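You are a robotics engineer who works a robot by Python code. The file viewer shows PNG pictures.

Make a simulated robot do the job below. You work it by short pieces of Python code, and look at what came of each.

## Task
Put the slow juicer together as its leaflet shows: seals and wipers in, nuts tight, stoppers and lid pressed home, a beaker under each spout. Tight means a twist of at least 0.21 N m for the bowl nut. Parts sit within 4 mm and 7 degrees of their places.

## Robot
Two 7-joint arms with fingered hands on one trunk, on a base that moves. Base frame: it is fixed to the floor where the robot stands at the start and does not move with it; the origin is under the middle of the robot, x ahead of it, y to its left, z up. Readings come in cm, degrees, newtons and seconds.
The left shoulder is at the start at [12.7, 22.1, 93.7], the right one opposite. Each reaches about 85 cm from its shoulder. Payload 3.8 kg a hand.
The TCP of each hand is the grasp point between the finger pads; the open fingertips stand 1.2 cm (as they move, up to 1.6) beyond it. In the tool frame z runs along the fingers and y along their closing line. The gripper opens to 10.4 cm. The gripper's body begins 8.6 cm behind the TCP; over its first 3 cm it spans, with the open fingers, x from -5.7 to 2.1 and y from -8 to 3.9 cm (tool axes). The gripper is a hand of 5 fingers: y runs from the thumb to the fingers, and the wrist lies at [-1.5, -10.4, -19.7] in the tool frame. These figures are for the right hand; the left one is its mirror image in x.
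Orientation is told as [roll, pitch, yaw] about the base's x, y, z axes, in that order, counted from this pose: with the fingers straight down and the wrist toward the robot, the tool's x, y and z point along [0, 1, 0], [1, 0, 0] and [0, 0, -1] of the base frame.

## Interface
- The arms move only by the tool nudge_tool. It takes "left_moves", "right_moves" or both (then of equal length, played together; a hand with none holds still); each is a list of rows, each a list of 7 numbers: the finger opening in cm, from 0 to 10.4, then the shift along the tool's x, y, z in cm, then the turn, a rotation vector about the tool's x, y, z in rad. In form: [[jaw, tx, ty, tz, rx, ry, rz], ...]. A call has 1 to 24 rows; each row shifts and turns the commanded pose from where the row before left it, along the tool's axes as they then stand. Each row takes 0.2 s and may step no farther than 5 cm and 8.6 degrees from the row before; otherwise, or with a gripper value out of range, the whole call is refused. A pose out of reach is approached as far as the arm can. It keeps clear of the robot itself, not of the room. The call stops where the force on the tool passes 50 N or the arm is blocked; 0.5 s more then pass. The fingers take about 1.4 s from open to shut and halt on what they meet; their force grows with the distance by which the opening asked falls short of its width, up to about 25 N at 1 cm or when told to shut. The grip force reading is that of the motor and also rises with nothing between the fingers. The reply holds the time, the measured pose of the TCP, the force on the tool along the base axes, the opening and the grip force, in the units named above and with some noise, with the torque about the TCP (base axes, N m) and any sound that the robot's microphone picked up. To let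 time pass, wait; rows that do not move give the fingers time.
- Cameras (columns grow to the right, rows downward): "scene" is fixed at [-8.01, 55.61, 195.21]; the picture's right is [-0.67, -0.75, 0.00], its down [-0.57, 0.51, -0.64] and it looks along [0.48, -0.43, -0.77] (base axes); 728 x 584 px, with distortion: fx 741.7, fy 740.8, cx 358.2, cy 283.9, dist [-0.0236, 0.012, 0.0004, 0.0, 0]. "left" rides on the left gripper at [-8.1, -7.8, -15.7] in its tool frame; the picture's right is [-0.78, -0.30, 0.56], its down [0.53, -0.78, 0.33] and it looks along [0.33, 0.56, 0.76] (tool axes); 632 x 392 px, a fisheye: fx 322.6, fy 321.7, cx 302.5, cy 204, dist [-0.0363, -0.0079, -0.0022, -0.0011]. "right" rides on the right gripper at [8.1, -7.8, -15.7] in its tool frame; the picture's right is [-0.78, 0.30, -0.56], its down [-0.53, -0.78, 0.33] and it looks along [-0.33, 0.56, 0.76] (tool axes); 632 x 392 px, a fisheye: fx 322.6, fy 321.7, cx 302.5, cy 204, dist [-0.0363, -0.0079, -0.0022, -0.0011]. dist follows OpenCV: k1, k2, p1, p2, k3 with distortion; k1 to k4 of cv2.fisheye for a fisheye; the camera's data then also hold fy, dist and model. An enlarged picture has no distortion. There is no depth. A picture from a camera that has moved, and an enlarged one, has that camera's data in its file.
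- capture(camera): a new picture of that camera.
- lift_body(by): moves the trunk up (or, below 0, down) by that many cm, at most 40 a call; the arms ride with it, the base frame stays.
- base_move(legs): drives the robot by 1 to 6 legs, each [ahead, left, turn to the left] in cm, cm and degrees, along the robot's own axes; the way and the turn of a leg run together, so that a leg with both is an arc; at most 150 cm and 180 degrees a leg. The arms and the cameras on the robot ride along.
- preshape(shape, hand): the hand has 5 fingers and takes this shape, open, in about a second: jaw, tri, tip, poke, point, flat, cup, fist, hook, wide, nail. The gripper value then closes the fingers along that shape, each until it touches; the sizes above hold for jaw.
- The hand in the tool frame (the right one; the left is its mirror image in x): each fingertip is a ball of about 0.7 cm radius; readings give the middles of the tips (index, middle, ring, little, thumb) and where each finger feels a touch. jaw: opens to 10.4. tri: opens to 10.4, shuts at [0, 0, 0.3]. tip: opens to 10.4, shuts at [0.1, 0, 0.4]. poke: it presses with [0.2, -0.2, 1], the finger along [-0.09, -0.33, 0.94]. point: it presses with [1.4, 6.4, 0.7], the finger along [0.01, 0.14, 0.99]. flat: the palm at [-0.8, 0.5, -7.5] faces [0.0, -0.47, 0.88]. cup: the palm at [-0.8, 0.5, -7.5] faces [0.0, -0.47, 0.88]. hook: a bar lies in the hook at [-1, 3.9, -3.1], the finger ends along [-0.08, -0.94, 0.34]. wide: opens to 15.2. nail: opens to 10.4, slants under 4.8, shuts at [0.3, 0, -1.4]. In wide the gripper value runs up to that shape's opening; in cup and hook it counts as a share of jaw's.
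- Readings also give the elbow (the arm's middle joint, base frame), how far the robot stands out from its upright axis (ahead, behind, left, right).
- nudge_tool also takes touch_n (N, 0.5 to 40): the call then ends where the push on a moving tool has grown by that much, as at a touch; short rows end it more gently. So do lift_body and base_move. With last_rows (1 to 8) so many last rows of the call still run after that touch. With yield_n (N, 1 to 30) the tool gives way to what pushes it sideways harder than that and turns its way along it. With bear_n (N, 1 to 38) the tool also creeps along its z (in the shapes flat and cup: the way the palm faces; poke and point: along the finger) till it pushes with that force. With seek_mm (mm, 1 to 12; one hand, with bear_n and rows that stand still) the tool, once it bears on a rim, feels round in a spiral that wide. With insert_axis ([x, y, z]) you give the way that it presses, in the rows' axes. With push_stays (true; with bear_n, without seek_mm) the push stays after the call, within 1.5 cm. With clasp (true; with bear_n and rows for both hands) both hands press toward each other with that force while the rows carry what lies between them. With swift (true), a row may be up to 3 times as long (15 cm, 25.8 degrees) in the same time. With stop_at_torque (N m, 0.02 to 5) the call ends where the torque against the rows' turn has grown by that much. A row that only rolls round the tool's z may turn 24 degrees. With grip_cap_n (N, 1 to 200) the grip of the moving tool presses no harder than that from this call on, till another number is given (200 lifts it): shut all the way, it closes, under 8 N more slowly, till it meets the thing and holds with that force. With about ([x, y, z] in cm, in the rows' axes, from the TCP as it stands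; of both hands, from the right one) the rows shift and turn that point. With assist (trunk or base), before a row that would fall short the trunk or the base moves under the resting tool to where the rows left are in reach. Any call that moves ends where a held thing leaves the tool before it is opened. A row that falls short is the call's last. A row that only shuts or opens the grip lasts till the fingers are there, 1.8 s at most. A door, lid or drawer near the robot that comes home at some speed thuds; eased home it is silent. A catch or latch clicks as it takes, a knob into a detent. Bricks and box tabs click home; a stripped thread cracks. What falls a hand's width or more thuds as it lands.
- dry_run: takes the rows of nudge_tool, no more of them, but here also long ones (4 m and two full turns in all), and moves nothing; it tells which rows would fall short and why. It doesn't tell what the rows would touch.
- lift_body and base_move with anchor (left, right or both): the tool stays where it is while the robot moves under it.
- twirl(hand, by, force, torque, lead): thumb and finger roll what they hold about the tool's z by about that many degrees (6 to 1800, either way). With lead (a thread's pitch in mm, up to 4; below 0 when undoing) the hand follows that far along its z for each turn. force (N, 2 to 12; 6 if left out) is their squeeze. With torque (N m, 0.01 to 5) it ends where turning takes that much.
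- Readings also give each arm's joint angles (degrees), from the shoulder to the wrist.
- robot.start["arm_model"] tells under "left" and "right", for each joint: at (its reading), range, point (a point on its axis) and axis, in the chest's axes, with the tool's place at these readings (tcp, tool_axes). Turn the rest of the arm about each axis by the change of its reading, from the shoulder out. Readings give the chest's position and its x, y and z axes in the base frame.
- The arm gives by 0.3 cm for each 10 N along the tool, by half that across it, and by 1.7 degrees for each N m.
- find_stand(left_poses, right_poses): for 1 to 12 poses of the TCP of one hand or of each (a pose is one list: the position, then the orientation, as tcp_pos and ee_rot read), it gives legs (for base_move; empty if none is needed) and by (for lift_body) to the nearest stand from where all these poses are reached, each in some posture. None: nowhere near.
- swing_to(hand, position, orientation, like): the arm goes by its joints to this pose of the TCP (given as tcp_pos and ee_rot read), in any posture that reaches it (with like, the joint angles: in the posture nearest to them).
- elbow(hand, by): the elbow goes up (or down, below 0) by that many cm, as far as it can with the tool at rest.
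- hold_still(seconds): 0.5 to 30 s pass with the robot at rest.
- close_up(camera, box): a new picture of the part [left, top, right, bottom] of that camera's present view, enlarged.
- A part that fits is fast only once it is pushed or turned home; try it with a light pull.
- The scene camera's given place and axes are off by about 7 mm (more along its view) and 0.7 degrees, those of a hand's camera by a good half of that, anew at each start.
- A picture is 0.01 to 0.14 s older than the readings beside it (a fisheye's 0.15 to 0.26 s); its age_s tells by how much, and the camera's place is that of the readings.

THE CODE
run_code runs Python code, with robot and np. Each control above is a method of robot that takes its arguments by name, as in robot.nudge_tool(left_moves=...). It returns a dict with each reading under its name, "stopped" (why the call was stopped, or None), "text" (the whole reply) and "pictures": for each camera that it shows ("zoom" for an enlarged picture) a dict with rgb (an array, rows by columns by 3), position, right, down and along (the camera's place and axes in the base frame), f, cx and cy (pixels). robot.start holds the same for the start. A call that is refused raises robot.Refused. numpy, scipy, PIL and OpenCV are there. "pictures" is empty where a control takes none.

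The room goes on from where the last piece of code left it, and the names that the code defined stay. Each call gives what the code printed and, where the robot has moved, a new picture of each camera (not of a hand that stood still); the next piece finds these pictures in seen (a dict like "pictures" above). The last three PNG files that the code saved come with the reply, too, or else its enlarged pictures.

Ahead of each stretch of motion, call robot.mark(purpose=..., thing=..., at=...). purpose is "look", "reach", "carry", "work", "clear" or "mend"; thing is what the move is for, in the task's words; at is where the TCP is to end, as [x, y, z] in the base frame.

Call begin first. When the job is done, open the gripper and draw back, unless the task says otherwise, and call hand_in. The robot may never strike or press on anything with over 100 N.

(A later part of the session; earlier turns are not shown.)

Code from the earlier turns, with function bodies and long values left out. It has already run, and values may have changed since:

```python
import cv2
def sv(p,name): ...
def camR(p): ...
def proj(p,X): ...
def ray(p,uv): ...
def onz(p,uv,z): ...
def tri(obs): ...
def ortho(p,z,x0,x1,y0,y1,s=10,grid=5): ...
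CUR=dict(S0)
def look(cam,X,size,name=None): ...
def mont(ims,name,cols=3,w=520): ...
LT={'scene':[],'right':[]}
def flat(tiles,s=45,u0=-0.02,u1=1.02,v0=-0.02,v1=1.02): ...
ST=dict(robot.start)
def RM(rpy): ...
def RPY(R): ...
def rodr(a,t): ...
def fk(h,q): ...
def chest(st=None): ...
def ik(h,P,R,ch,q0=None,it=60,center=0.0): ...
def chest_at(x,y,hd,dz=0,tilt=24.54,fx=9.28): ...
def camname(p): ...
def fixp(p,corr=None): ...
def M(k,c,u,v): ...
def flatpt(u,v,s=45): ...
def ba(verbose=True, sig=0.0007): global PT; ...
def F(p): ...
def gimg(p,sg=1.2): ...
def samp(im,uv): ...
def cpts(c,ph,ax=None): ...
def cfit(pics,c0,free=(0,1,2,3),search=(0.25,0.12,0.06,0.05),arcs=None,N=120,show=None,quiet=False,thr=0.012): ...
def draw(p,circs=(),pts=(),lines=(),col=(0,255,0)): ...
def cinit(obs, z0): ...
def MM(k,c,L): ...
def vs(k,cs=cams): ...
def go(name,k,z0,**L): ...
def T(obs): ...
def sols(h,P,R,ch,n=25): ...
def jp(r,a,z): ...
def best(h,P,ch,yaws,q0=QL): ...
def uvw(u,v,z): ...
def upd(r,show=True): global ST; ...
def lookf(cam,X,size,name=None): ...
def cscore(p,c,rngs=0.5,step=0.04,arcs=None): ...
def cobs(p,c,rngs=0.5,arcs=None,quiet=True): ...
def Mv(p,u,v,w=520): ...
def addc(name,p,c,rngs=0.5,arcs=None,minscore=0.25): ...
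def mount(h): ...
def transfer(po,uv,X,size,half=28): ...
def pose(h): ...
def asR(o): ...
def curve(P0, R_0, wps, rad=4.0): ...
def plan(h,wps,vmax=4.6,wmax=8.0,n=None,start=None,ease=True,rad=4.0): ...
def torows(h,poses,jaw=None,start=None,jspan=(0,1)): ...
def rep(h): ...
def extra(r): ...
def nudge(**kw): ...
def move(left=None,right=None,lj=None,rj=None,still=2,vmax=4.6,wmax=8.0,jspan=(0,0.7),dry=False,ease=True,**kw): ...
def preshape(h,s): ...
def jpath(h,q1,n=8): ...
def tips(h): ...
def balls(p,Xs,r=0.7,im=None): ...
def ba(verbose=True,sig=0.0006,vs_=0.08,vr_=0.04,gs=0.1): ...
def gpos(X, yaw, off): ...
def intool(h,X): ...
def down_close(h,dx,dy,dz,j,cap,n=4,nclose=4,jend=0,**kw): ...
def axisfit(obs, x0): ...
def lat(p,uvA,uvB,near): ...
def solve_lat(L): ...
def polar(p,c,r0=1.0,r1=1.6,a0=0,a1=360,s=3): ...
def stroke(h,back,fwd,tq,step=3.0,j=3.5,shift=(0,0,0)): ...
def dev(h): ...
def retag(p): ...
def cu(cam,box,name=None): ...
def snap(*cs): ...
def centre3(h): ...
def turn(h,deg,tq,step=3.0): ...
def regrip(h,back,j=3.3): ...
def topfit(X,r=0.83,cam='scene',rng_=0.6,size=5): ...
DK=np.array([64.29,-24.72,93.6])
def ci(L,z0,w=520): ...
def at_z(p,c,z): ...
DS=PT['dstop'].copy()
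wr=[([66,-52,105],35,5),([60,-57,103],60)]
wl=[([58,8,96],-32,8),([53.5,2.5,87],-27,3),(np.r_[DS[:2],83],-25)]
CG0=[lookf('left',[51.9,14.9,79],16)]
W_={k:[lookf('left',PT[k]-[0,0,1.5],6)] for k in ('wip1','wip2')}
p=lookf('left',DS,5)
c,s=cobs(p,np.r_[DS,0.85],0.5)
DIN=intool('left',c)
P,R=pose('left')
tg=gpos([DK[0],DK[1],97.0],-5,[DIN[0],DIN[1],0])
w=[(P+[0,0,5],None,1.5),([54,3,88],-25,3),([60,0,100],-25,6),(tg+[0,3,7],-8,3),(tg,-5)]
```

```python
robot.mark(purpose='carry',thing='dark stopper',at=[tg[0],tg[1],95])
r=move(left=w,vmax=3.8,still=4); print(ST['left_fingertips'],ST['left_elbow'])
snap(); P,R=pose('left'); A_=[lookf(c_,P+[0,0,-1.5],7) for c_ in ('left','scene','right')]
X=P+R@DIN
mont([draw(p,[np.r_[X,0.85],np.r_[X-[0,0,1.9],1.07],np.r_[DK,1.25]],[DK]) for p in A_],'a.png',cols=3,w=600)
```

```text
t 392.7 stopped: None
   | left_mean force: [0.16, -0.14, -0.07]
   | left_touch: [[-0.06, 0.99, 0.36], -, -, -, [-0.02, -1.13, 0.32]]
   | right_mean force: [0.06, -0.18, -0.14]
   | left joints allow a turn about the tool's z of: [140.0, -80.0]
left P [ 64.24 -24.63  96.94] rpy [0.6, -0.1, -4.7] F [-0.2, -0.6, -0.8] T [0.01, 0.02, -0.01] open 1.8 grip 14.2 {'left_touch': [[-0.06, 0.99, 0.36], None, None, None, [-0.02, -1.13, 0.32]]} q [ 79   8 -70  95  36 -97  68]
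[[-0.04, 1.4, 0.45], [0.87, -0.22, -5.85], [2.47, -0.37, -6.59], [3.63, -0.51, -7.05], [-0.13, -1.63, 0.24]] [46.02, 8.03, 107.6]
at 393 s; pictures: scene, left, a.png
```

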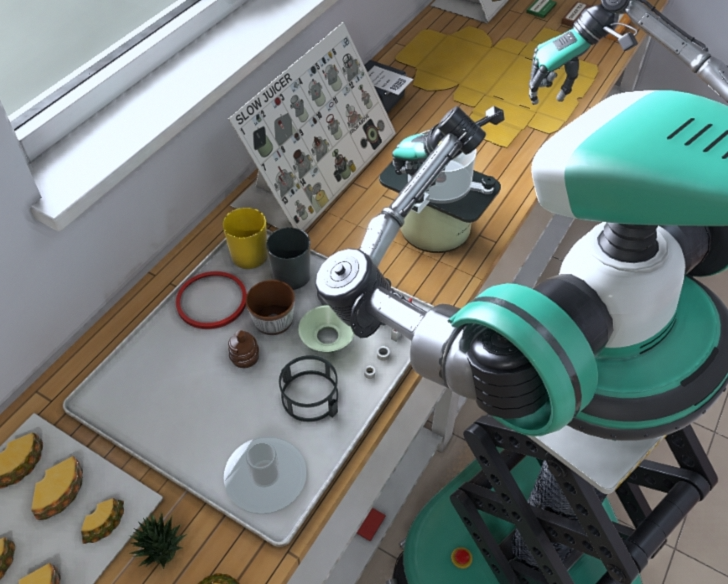

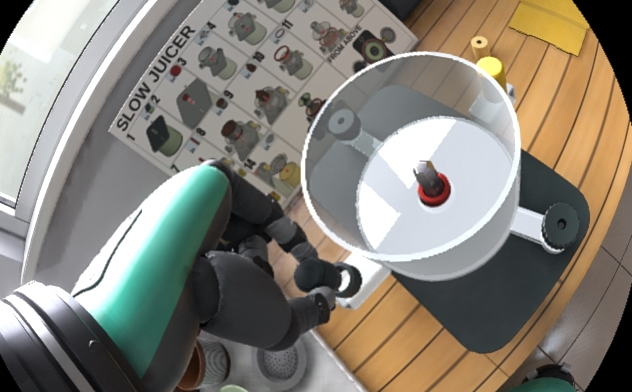

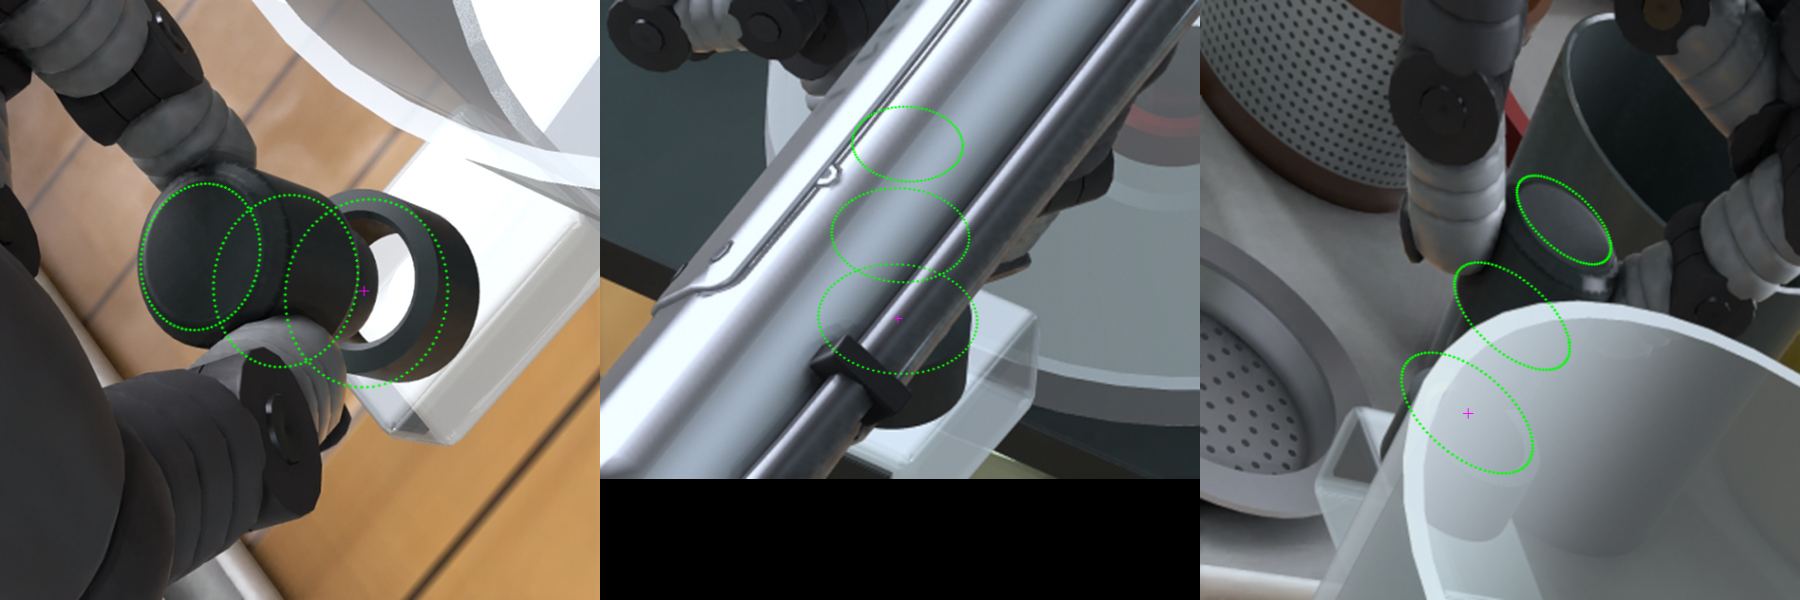

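```python
sk,s=cobs(A_[0],np.r_[DK[:2],93.6,1.25],0.4); print(sk,s)
tp=cfit([A_[0],A_[2]],np.r_[X,0.85],free=(0,1,2),search=(0.1,0.05)); tl=cfit([A_[0]],np.r_[X,0.85],free=(0,1),search=(0.1,0.05))
skr=cfit([A_[2]],np.r_[DK[:2],93.6,1.25],free=(0,1),search=(0.2,0.1,0.05),thr=0.004)
mont([draw(A_[0],[sk,tl]),draw(A_[2],[skr,tp])],'a.png',cols=2,w=632); print(sk[:2]-tl[:2],skr[:2]-tp[:2])
```

```text
[ 64.5  -24.68  93.6    1.25] 0.41491446
  circle [ 64.3  -24.6   97.32   0.85] inl 0.96 240
  circle [ 64.25 -24.64  97.41   0.85] inl 0.95 120
  circle [ 64.37 -24.64  93.6    1.25] inl 0.74 76
[ 0.25 -0.04] [ 0.07 -0.05]
at 393 s; pictures: a.png
```

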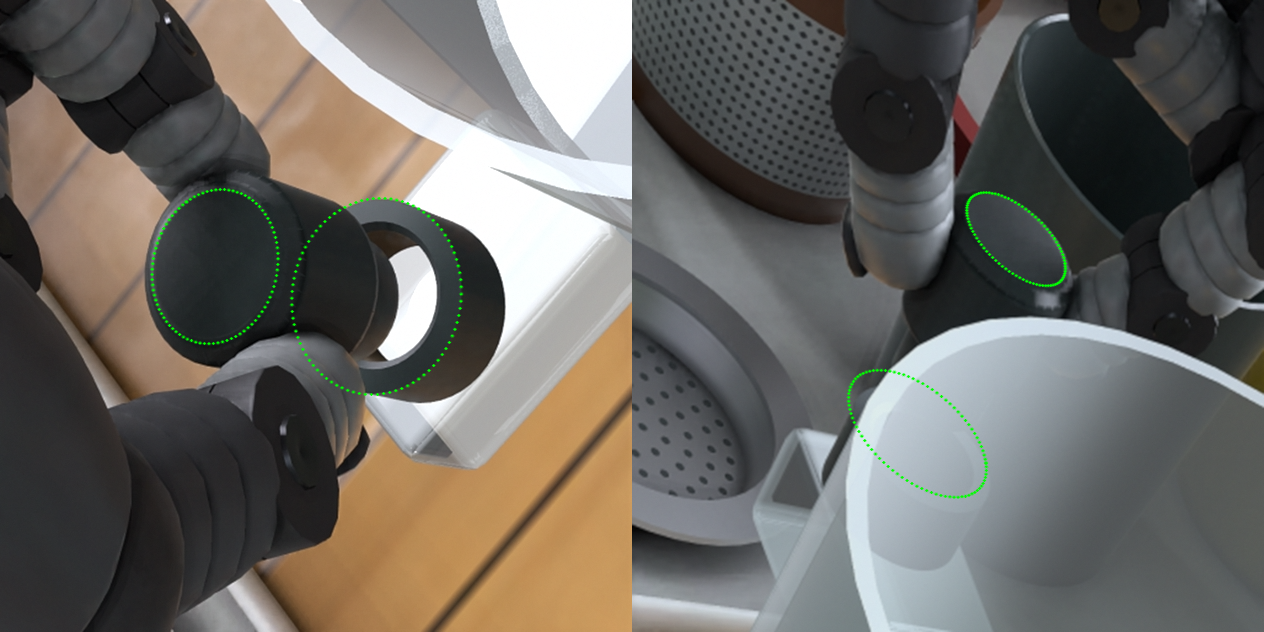

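```python
tg=P+[0.19,-0.07,0]
r=move(left=[(tg+[0,0,-0.5],None,0.2),(tg+[0,0,-2.3],None)],vmax=0.35,still=2,touch_n=3); print(ST['left_fingertips'])
if ST['left_tcp_pos'][2]<95.95:
    robot.mark(purpose='work',thing='dark stopper',at=[tg[0],tg[1],94.8])
    r=nudge(left_moves=[[0,0,0,0,0,0,0]]*8,bear_n=12,grip_cap_n=25); print(ST['left_fingertips'])
snap(); A_=[lookf(c_,DK+[0,0,1],6) for c_ in ('left','scene','right')]
mont(A_,'a.png',cols=3,w=500)
```

```text
t 394.5 stopped: stopped in row 7 (left hand): the force on the tool changed by as much as was asked; the commanded pose now lies on the row's line, as far along as the tool got
   | left_touch: [[-0.04, 1.12, 0.34], -, -, -, [0.0, -1.01, 0.14]]
   | left joints allow a turn about the tool's z of: [140.0, -80.0]
   | stopped in row 7 (left hand): the force on the tool changed by as much as was asked; the commanded pose now lies on the row's line, as far along as the tool got
left P [ 64.37 -24.87  95.87] rpy [0.5, -0.2, -4.7] F [0.7, 0.6, 0.9] T [0.01, 0.02, -0.01] open 1.8 grip 13.6 {'left_touch': [[-0.04, 1.12, 0.34], None, None, None, [0.0, -1.01, 0.14]]} q [ 78   8 -71  94  35 -96  68]
[[-0.04, 1.4, 0.45], [0.87, -0.22, -5.85], [2.47, -0.37, -6.59], [3.63, -0.51, -7.05], [-0.13, -1.63, 0.24]]
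t 396.3 stopped: None
   | left_mean force: [0.09, 3.3, 7.04]
   | left_touch: [[-0.16, 1.1, 0.41], -, -, -, [0.15, -1.09, 0.15]]
   | right_mean force: [-0.08, -0.14, 0.11]
   | left joints allow a turn about the tool's z of: [140.0, -80.0]
   | heard: snap
left P [ 64.43 -24.88  94.81] rpy [0.4, -0.5, -4.5] F [-0.5, 5.7, 11.4] T [0.04, -0.02, 0.06] open 1.49 grip 24.5 {'left_touch': [[-0.16, 1.1, 0.41], None, None, None, [0.15, -1.09, 0.15]]} q [ 77   8 -72  94  34 -94  69]
[[-0.04, 1.4, 0.45], [0.83, -0.25, -5.73], [2.47, -0.37, -6.59], [3.63, -0.51, -7.05], [0.02, -1.47, 0.16]]
at 396 s; pictures: scene, left, a.png
```

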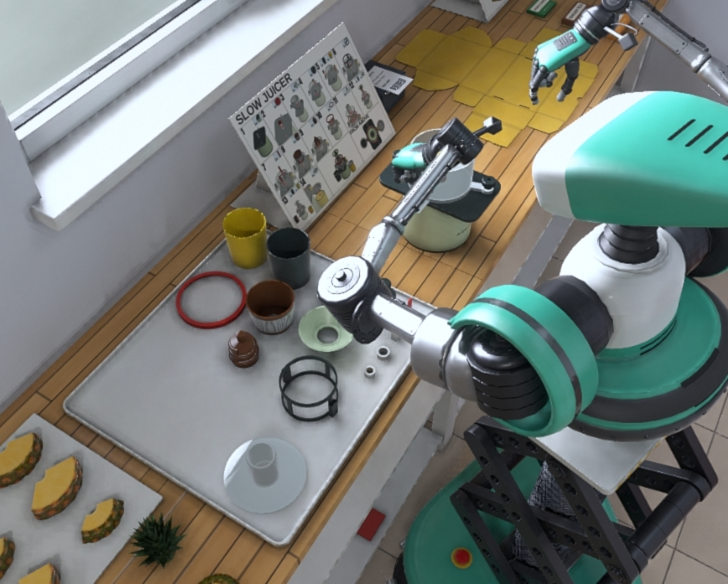

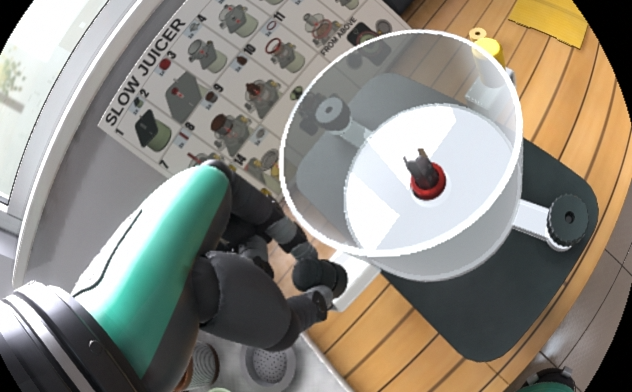

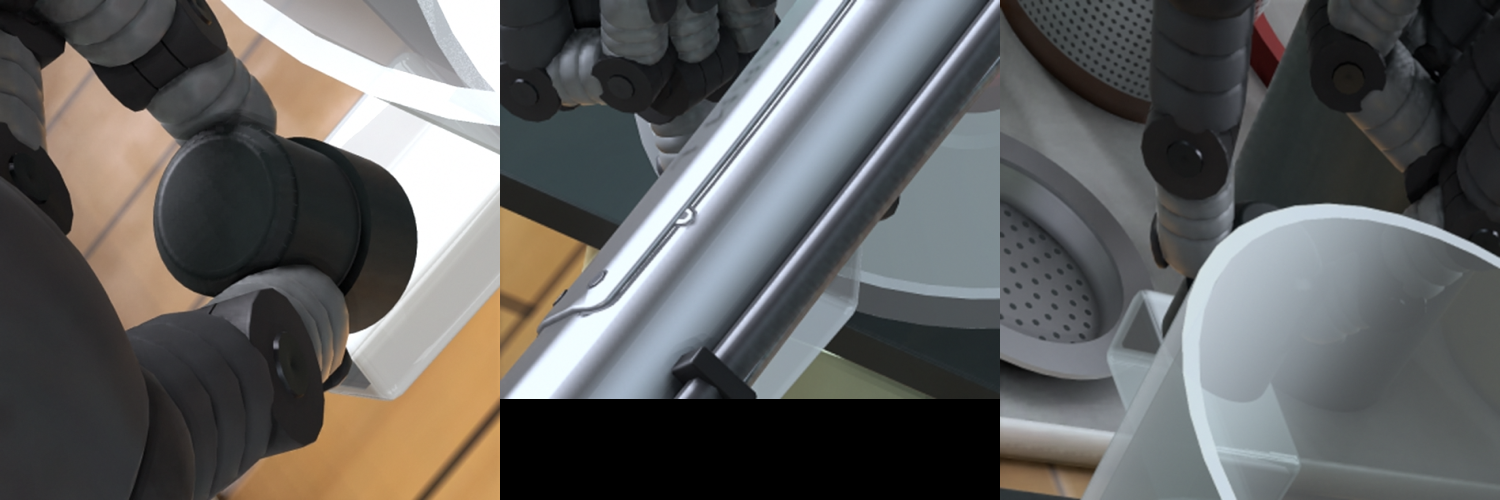

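```python
snap(); P,R=pose('right'); Xc=P+R@[0,0.5,-2.5]
G_=[lookf('right',Xc,9),lookf('scene',Xc,12)]
def grid(p,h,x,im=None):
    P,R=pose(h); L=[[P+R@[x,y,1],P+R@[x,y,-7]] for y in range(-5,7)]+[[P+R@[x,-5,z],P+R@[x,6,z]] for z in range(-7,2)]
    return draw(p,lines=L)
def rect(p,h,x,y0=-7,y1=8,z0=-9,z1=2,s=50):
    P,R=pose(h); Y,Zz=np.meshgrid(np.arange(y0,y1,1/s),np.arange(z0,z1,1/s)); X=P+np.stack([np.full(Y.size,x),Y.ravel(),Zz.ravel()],1)@R.T
    uv=proj(F(p),X).reshape(Y.shape+(2,)).astype(np.float32); im=cv2.remap(p['rgb'],uv[...,0],uv[...,1],cv2.INTER_CUBIC)
    for y in range(y0,y1):
        cv2.putText(im,str(y),(int((y-y0)*s)-5,12),0,0.4,(255,0,0),1)
        for z in range(z0,z1): cv2.circle(im,(int((y-y0)*s),int((z-z0)*s)),1,(0,255,0),-1)
    for z in range(z0,z1): cv2.putText(im,str(z),(2,int((z-z0)*s)+4),0,0.4,(255,0,0),1)
    return im
sv(np.hstack([rect(p,'right',0.75) for p in G_]),'a.png'); print(ST['right_fingertips'])
```

```text
[[-0.04, 2.65, 0.42], [-0.94, -0.26, -4.86], [-2.35, -0.66, -5.6], [-3.62, -0.83, -6.2], [-0.04, -2.74, 0.29]]
at 396 s; pictures: a.png
```

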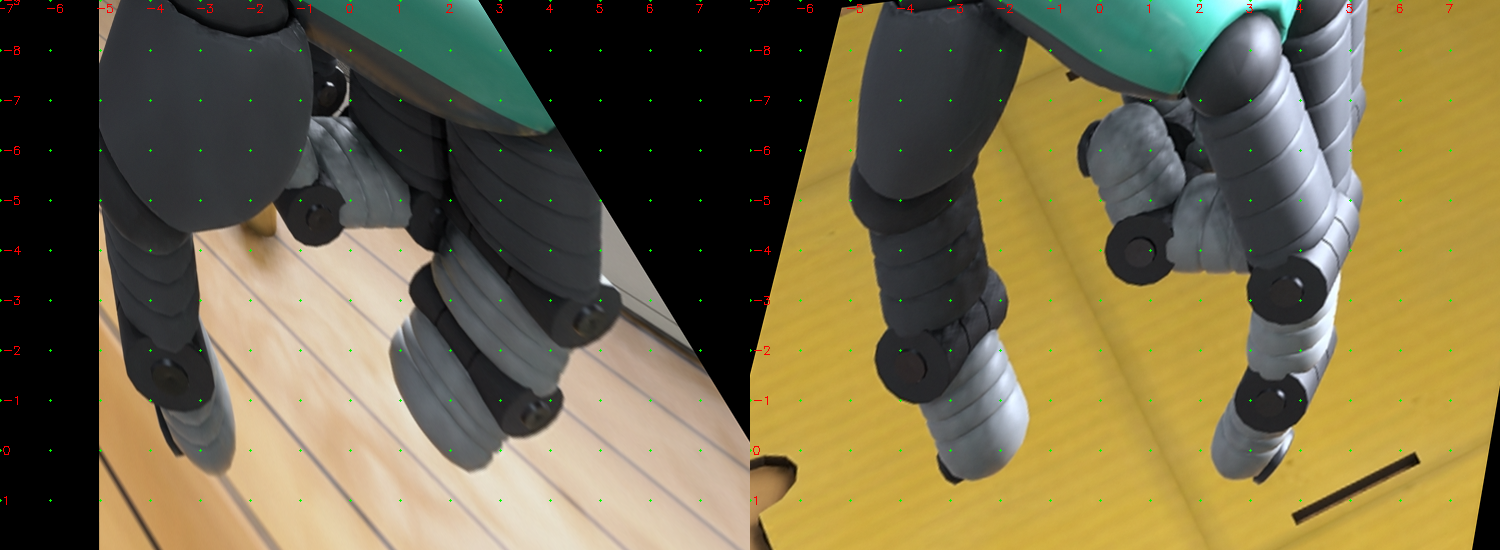

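```python
import inspect
print(PT.keys())
snap('scene','left','right')
sv(CUR['scene']['rgb'],'s.png')
```

```text
dict_keys(['nut1', 'ystop', 'dstop', 'seal', 'ear', 'ysock', 'auger', 'pusher', 'funnelhole', 'wip1', 'wip2', 'farstud', 'nearstud', 'shaft', 'spacer', 'TR', 'leaf0', 'leaf1', 'leaf2', 'leaf3', 'leaf4', 'leaf5', 'leaf6', 'leaf7', 'c_fun_hole', 'c_sieve_o', 'c_str_o', 'c_yb_o', 'c_db_o', 'c_ring_o', 'nut2', 'ear2', 'ysock2', '_held1'])
at 396 s; pictures: s.png
```

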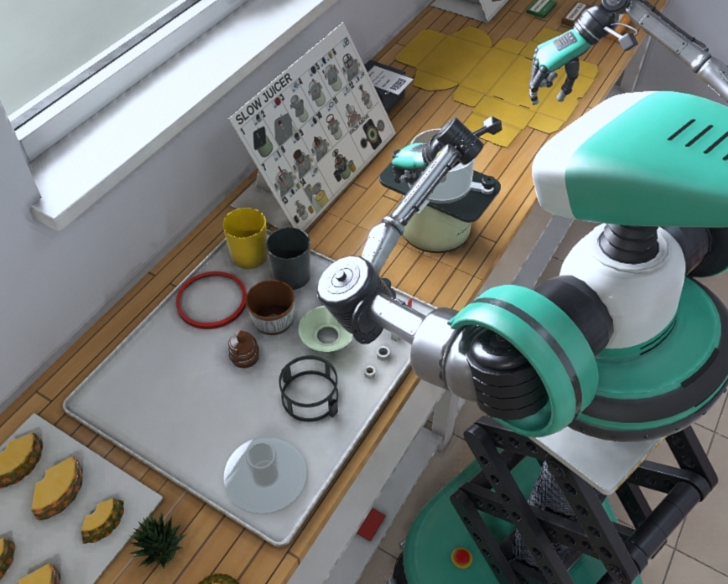

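```python
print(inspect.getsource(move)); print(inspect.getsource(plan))
a=lookf('scene',[51.9,14.9,79.5],17)
c=cfit([a],[51.9,14.9,82.35,5.22],free=(0,1),search=(0.3,0.15,0.06))
sv(a['rgb'],'a.png')
print(type(LT), type(CG0), type(flat))
try:
    sv(flat,'b.png')
except Exception as e: print(e)
```

```text
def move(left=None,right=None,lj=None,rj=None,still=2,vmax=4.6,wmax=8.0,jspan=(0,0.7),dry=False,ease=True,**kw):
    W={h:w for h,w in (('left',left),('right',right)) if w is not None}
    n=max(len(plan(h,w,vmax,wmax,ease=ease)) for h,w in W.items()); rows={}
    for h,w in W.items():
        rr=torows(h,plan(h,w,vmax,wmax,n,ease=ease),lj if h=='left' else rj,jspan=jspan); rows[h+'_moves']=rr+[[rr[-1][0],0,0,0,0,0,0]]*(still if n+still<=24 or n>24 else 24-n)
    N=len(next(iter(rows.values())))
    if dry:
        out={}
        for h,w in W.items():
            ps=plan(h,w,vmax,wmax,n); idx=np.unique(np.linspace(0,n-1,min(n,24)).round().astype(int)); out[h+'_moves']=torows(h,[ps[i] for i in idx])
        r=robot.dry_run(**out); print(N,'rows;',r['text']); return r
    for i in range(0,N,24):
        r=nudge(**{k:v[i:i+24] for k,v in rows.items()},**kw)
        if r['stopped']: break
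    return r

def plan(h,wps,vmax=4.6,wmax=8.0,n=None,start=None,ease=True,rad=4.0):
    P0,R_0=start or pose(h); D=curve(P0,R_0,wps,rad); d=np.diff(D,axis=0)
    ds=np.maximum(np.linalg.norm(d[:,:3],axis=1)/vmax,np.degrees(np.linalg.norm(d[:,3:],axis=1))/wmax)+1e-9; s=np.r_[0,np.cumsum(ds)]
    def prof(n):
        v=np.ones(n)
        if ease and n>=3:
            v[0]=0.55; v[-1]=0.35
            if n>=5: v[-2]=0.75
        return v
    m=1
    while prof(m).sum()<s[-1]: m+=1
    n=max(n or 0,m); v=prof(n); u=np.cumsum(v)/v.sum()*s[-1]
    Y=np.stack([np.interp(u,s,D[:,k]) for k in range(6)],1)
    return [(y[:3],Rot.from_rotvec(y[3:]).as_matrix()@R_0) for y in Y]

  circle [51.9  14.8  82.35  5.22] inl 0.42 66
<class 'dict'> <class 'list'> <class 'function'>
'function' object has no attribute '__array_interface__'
at 396 s; pictures: a.png
```

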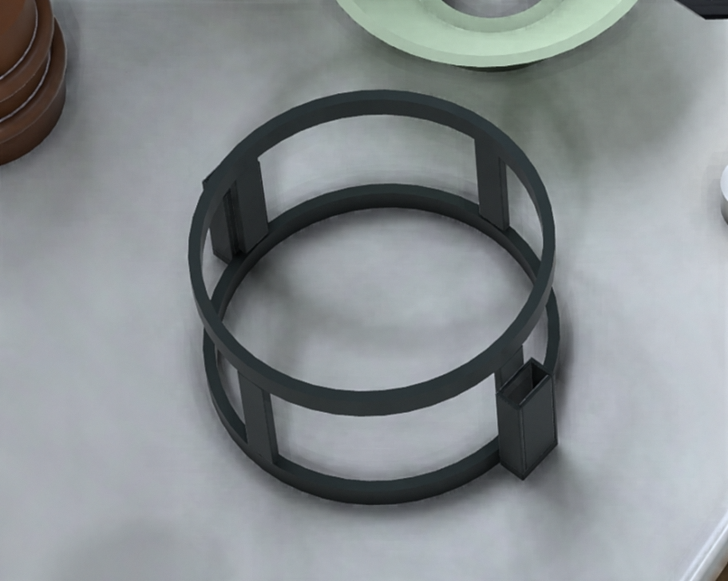

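```python
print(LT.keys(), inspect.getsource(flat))
b=cu('scene',[225,15,400,235])
sv(b['rgb'],'b.png')
import glob; print(glob.glob('*.png')[:80])
```

```text
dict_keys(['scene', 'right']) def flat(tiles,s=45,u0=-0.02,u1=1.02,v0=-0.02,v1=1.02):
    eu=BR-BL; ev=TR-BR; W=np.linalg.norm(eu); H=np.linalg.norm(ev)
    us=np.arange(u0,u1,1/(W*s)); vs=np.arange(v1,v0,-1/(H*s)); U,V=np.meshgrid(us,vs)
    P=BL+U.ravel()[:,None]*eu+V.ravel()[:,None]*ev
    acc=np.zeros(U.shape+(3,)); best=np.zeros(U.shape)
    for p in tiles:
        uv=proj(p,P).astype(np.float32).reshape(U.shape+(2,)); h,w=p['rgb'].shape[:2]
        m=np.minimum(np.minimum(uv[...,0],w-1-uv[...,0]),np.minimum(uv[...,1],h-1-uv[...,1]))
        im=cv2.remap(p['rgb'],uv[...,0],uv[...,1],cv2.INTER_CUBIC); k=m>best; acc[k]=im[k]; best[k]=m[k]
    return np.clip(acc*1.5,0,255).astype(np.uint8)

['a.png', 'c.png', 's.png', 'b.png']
at 396 s; pictures: b.png
```

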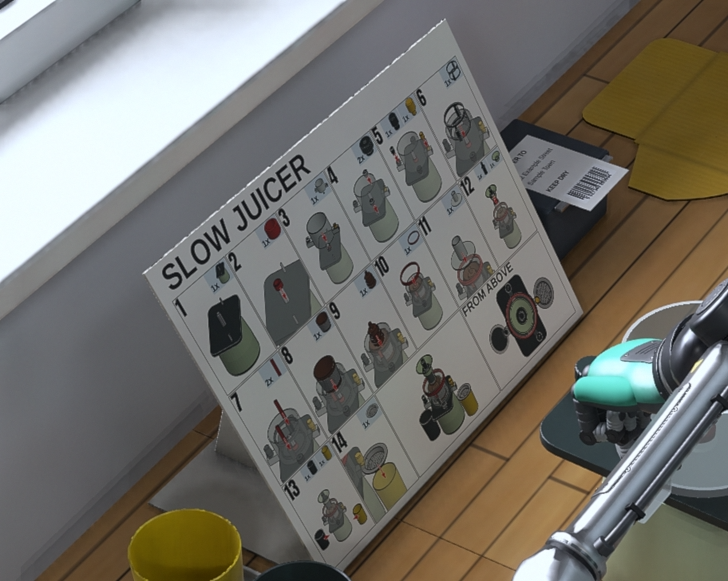

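```python
print({k:len(v) for k,v in LT.items()})
im=flat(LT['scene'],s=60); print(im.shape); sv(im,'a.png')
im2=flat(LT['right'],s=60); sv(im2,'b.png')
```

```text
{'scene': 9, 'right': 20}
(1904, 2656, 3)
at 396 s; pictures: none, as the robot has not moved
```

View a.png

```text
The path a.png is not an absolute path, it should start with `/`. Maybe you meant /a.png?
```

```python
import os; print(os.getcwd())
H,W=im.shape[:2]
def cell(im,r,c,cs=1):
    H,W=im.shape[:2]; return im[int(H*r/3):int(H*(r+1)/3),int(W*c/6):int(W*(c+cs)/6)]
mont([cell(im,0,5),cell(im,1,0),cell(im,1,1),cell(im2,0,5),cell(im2,1,0),cell(im2,1,1)],'c.png',3,560)
sv(cv2.resize(im2,None,fx=0.6,fy=0.6,interpolation=cv2.INTER_AREA),'d.png')
sv(cv2.resize(im,None,fx=0.6,fy=0.6,interpolation=cv2.INTER_AREA),'e.png')
```

```text
/workdir/runs/start0
at 396 s; pictures: c.png, d.png, e.png
```

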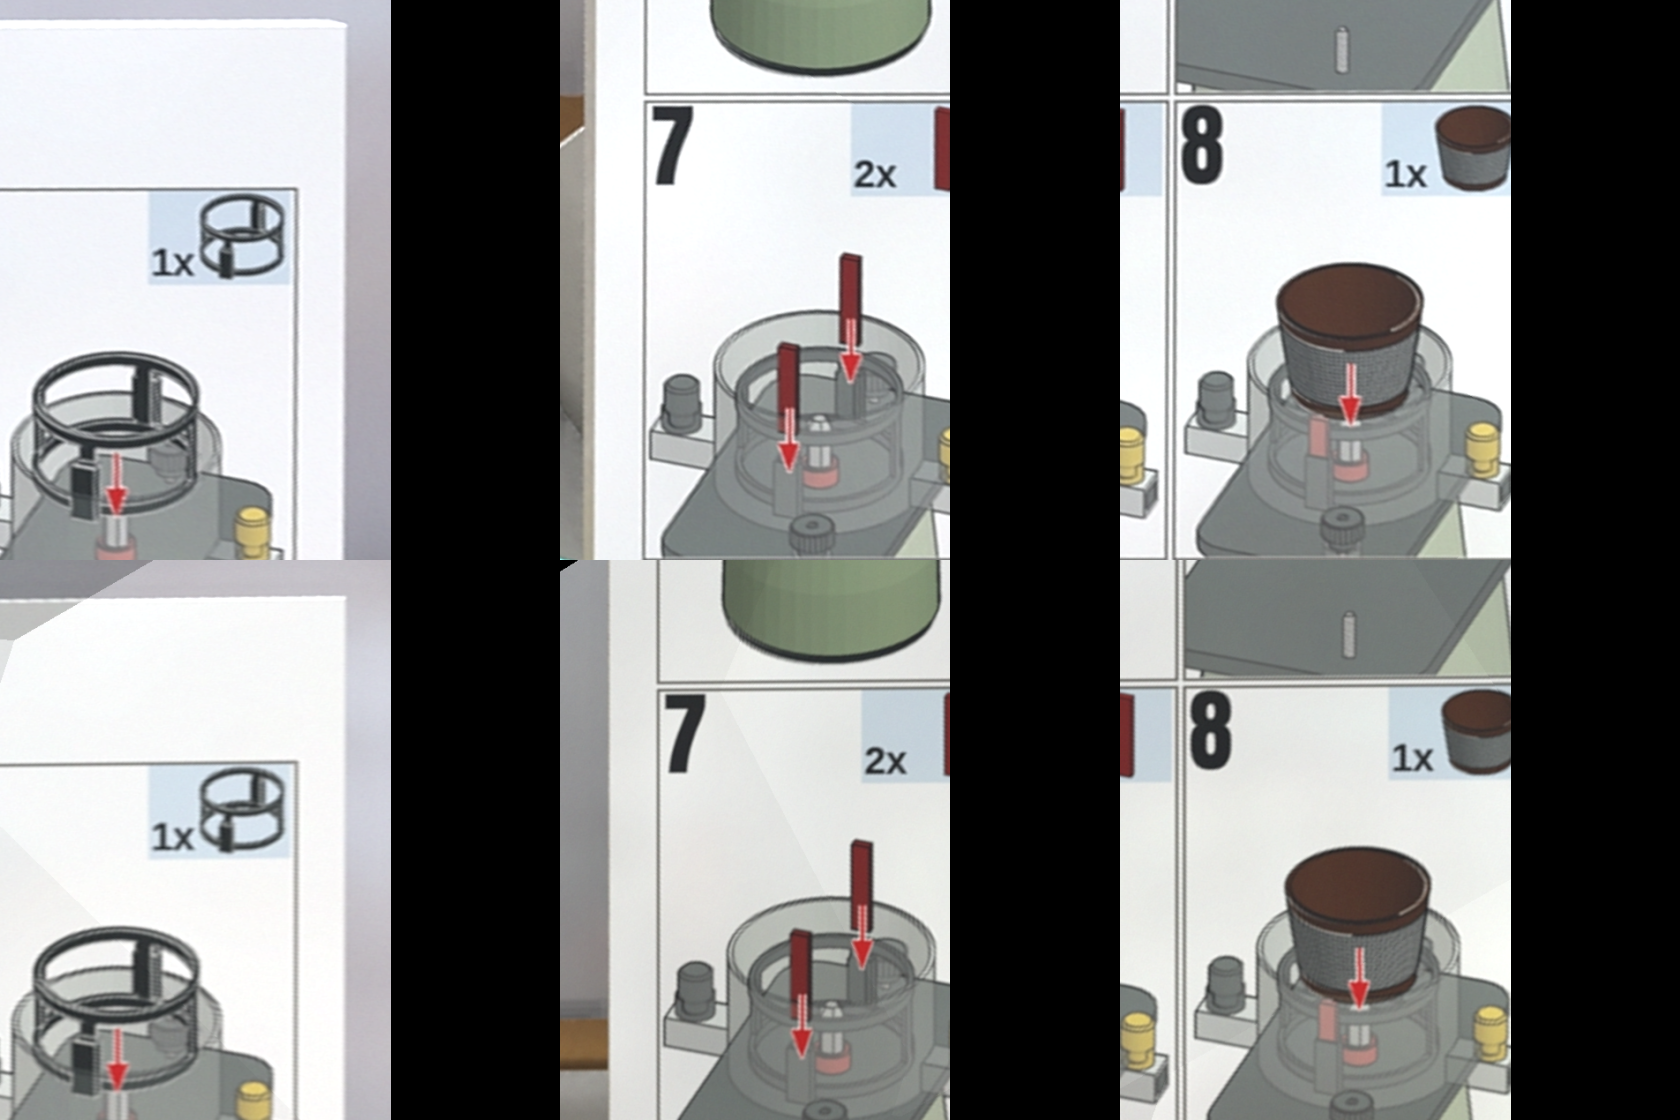

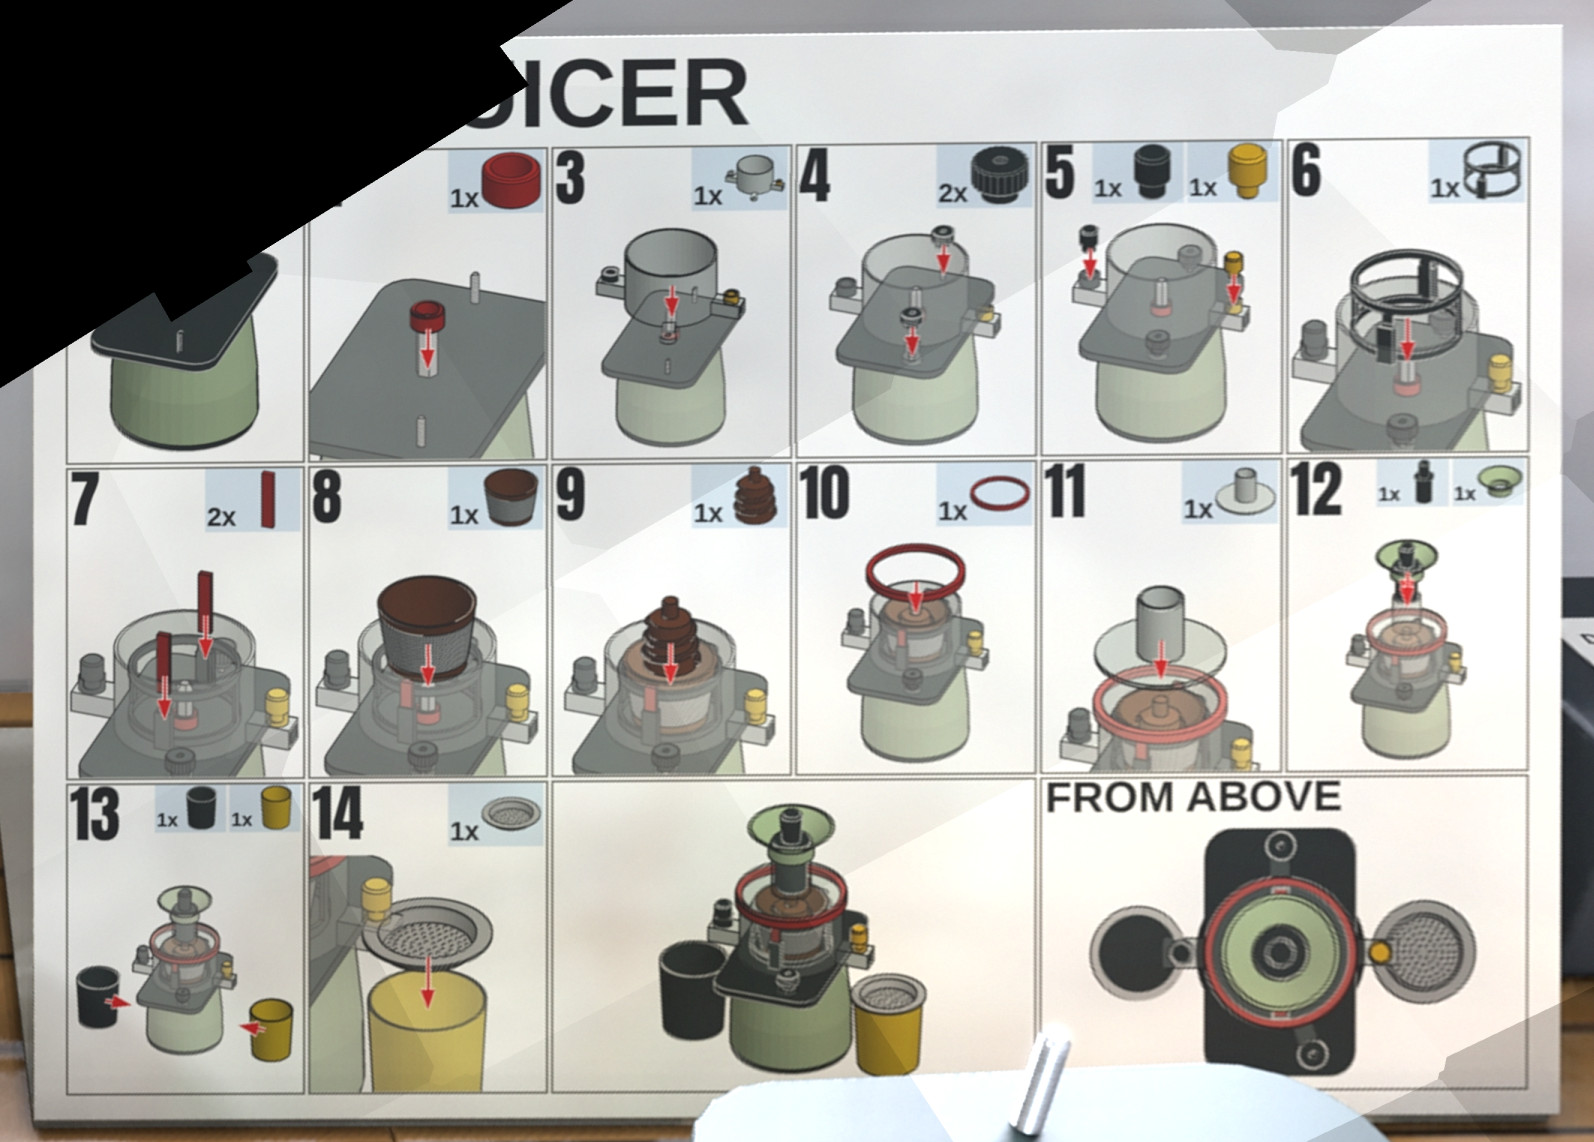

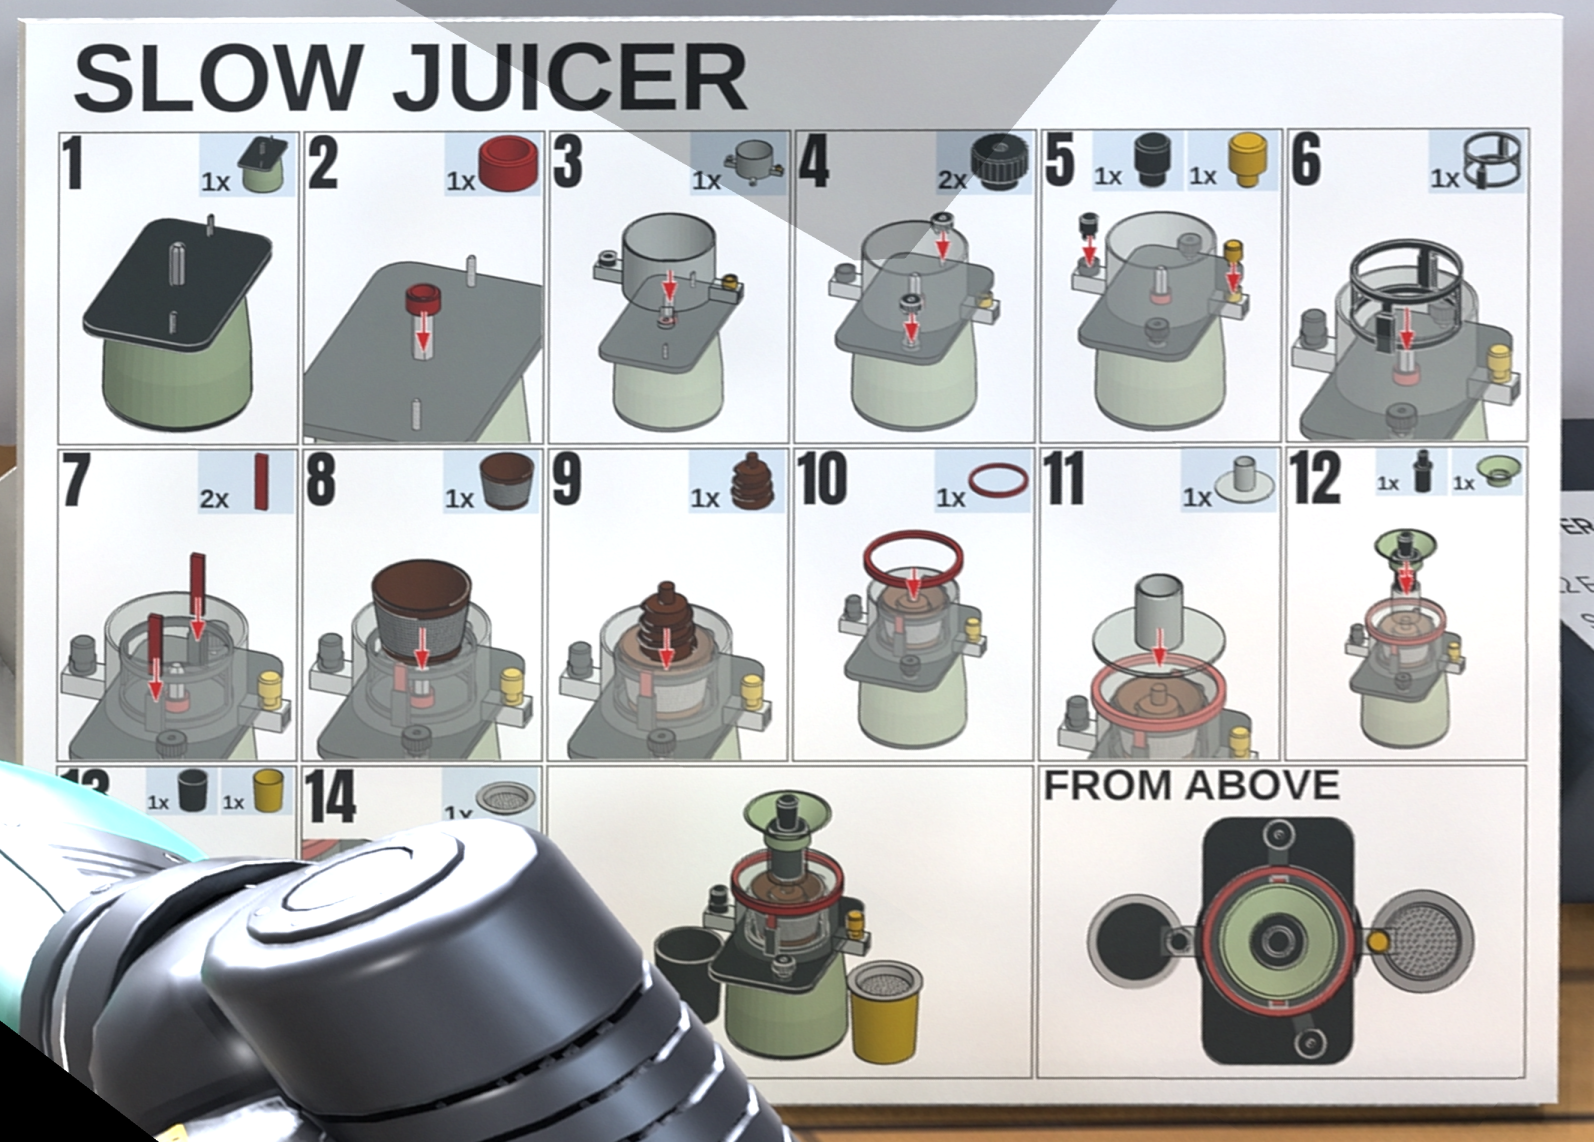

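```python
wp=[((64.4,-24.2,103.0),-6,3.0),((56,3,98),-25,6),((51.9,14.8,91),-40,2.0),((51.9,14.8,85.5),-40)]
r=move(left=wp,dry=True)
robot.mark(purpose='clear',thing='dark stopper',at=[64.4,-24.2,103.0])
nudge(left_moves=[[3.6,0,0,-0.3,0,0,0],[3.6,0,0,0,0,0,0]])
```

```text
16 rows; every row is in reach
left fingertips at the last pose, as now bent (base frame): [[53.1, 14.0, 84.4], [52.4, 15.7, 90.6], [53.4, 17.0, 91.3], [54.1, 18.0, 91.7], [50.9, 15.8, 84.6]]
t 397.4 stopped: None
   | left joints allow a turn about the tool's z of: [140.0, -80.0]
left P [ 64.45 -24.97  94.47] rpy [0.4, -0.2, -4.7] F [0.1, -0.9, 0.5] T [0.01, 0.0, 0.01] open 3.13 grip 0.1 {} q [ 77   8 -72  94  34 -94  69]
at 397 s; pictures: scene, left
```

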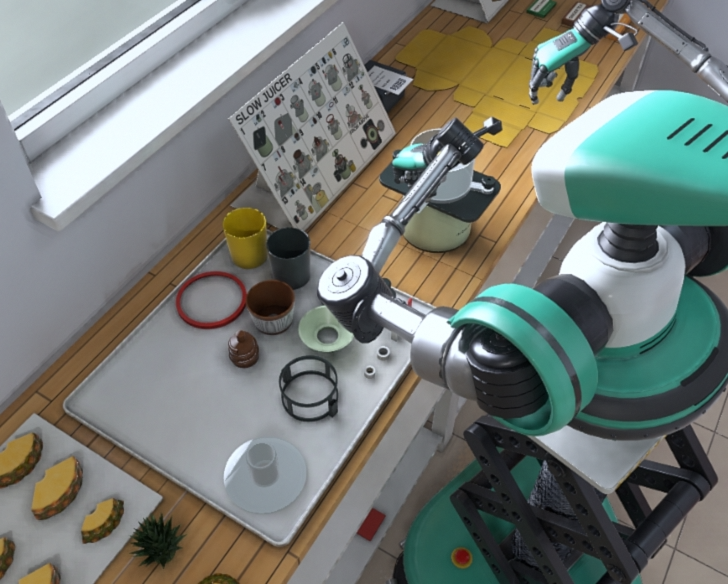

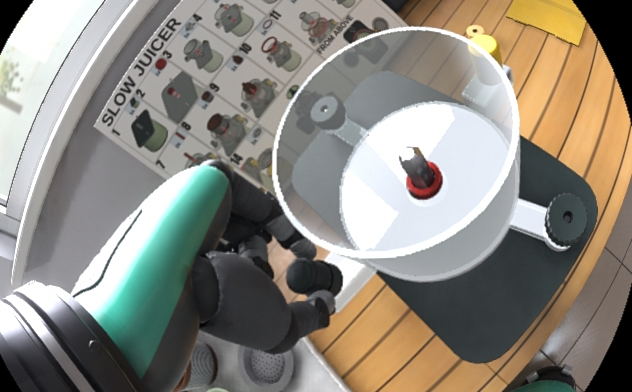

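```python
robot.mark(purpose='reach',thing='cage',at=[51.9,14.8,85.5])
wp=[((64.4,-24.6,102.0),-6,3.0),((56,3,98),-25,6),((51.9,14.8,91),-40,2.0),((51.9,14.8,85.5),-40)]
r=move(left=wp,lj=3.6,still=4)
snap('left','scene')
a=lookf('left',[51.9,14.8,79.5],19); b=lookf('scene',[51.9,14.8,81],19)
c,s=cobs(a,[51.9,14.8,82.35,5.22],0.6); print(c,s)
c2,s=cobs(a,[51.9,14.8,76.47,5.22],0.6); print(c2,s)
print(ST['left_fingertips'])
sv(draw(a,[c,c2]),'a.png'); sv(b['rgb'],'b.png')
```

```text
t 401.1 stopped: None
   | left_mean force: [-0.08, -0.02, -0.26]
   | right_mean force: [-0.11, 0.13, 0.36]
   | left joints allow a turn about the tool's z of: [180.0, 0.0]
left P [51.86 14.95 85.37] rpy [-0.2, -0.4, -39.9] F [0.3, 0.3, 0.6] T [0.01, -0.02, 0.0] open 3.32 grip 0.1 {} q [ 45 100 -61 128  92 -30 -15]
[51.58 14.67 82.35  5.22] 0.5747507
[52.17 14.68 76.47  5.22] 0.5571946
[[0.03, 2.5, 0.46], [0.84, -0.47, -4.82], [2.5, -0.64, -5.61], [3.69, -0.75, -6.2], [-0.03, -2.61, 0.29]]
at 401 s; pictures: scene, left, a.png, b.png
```

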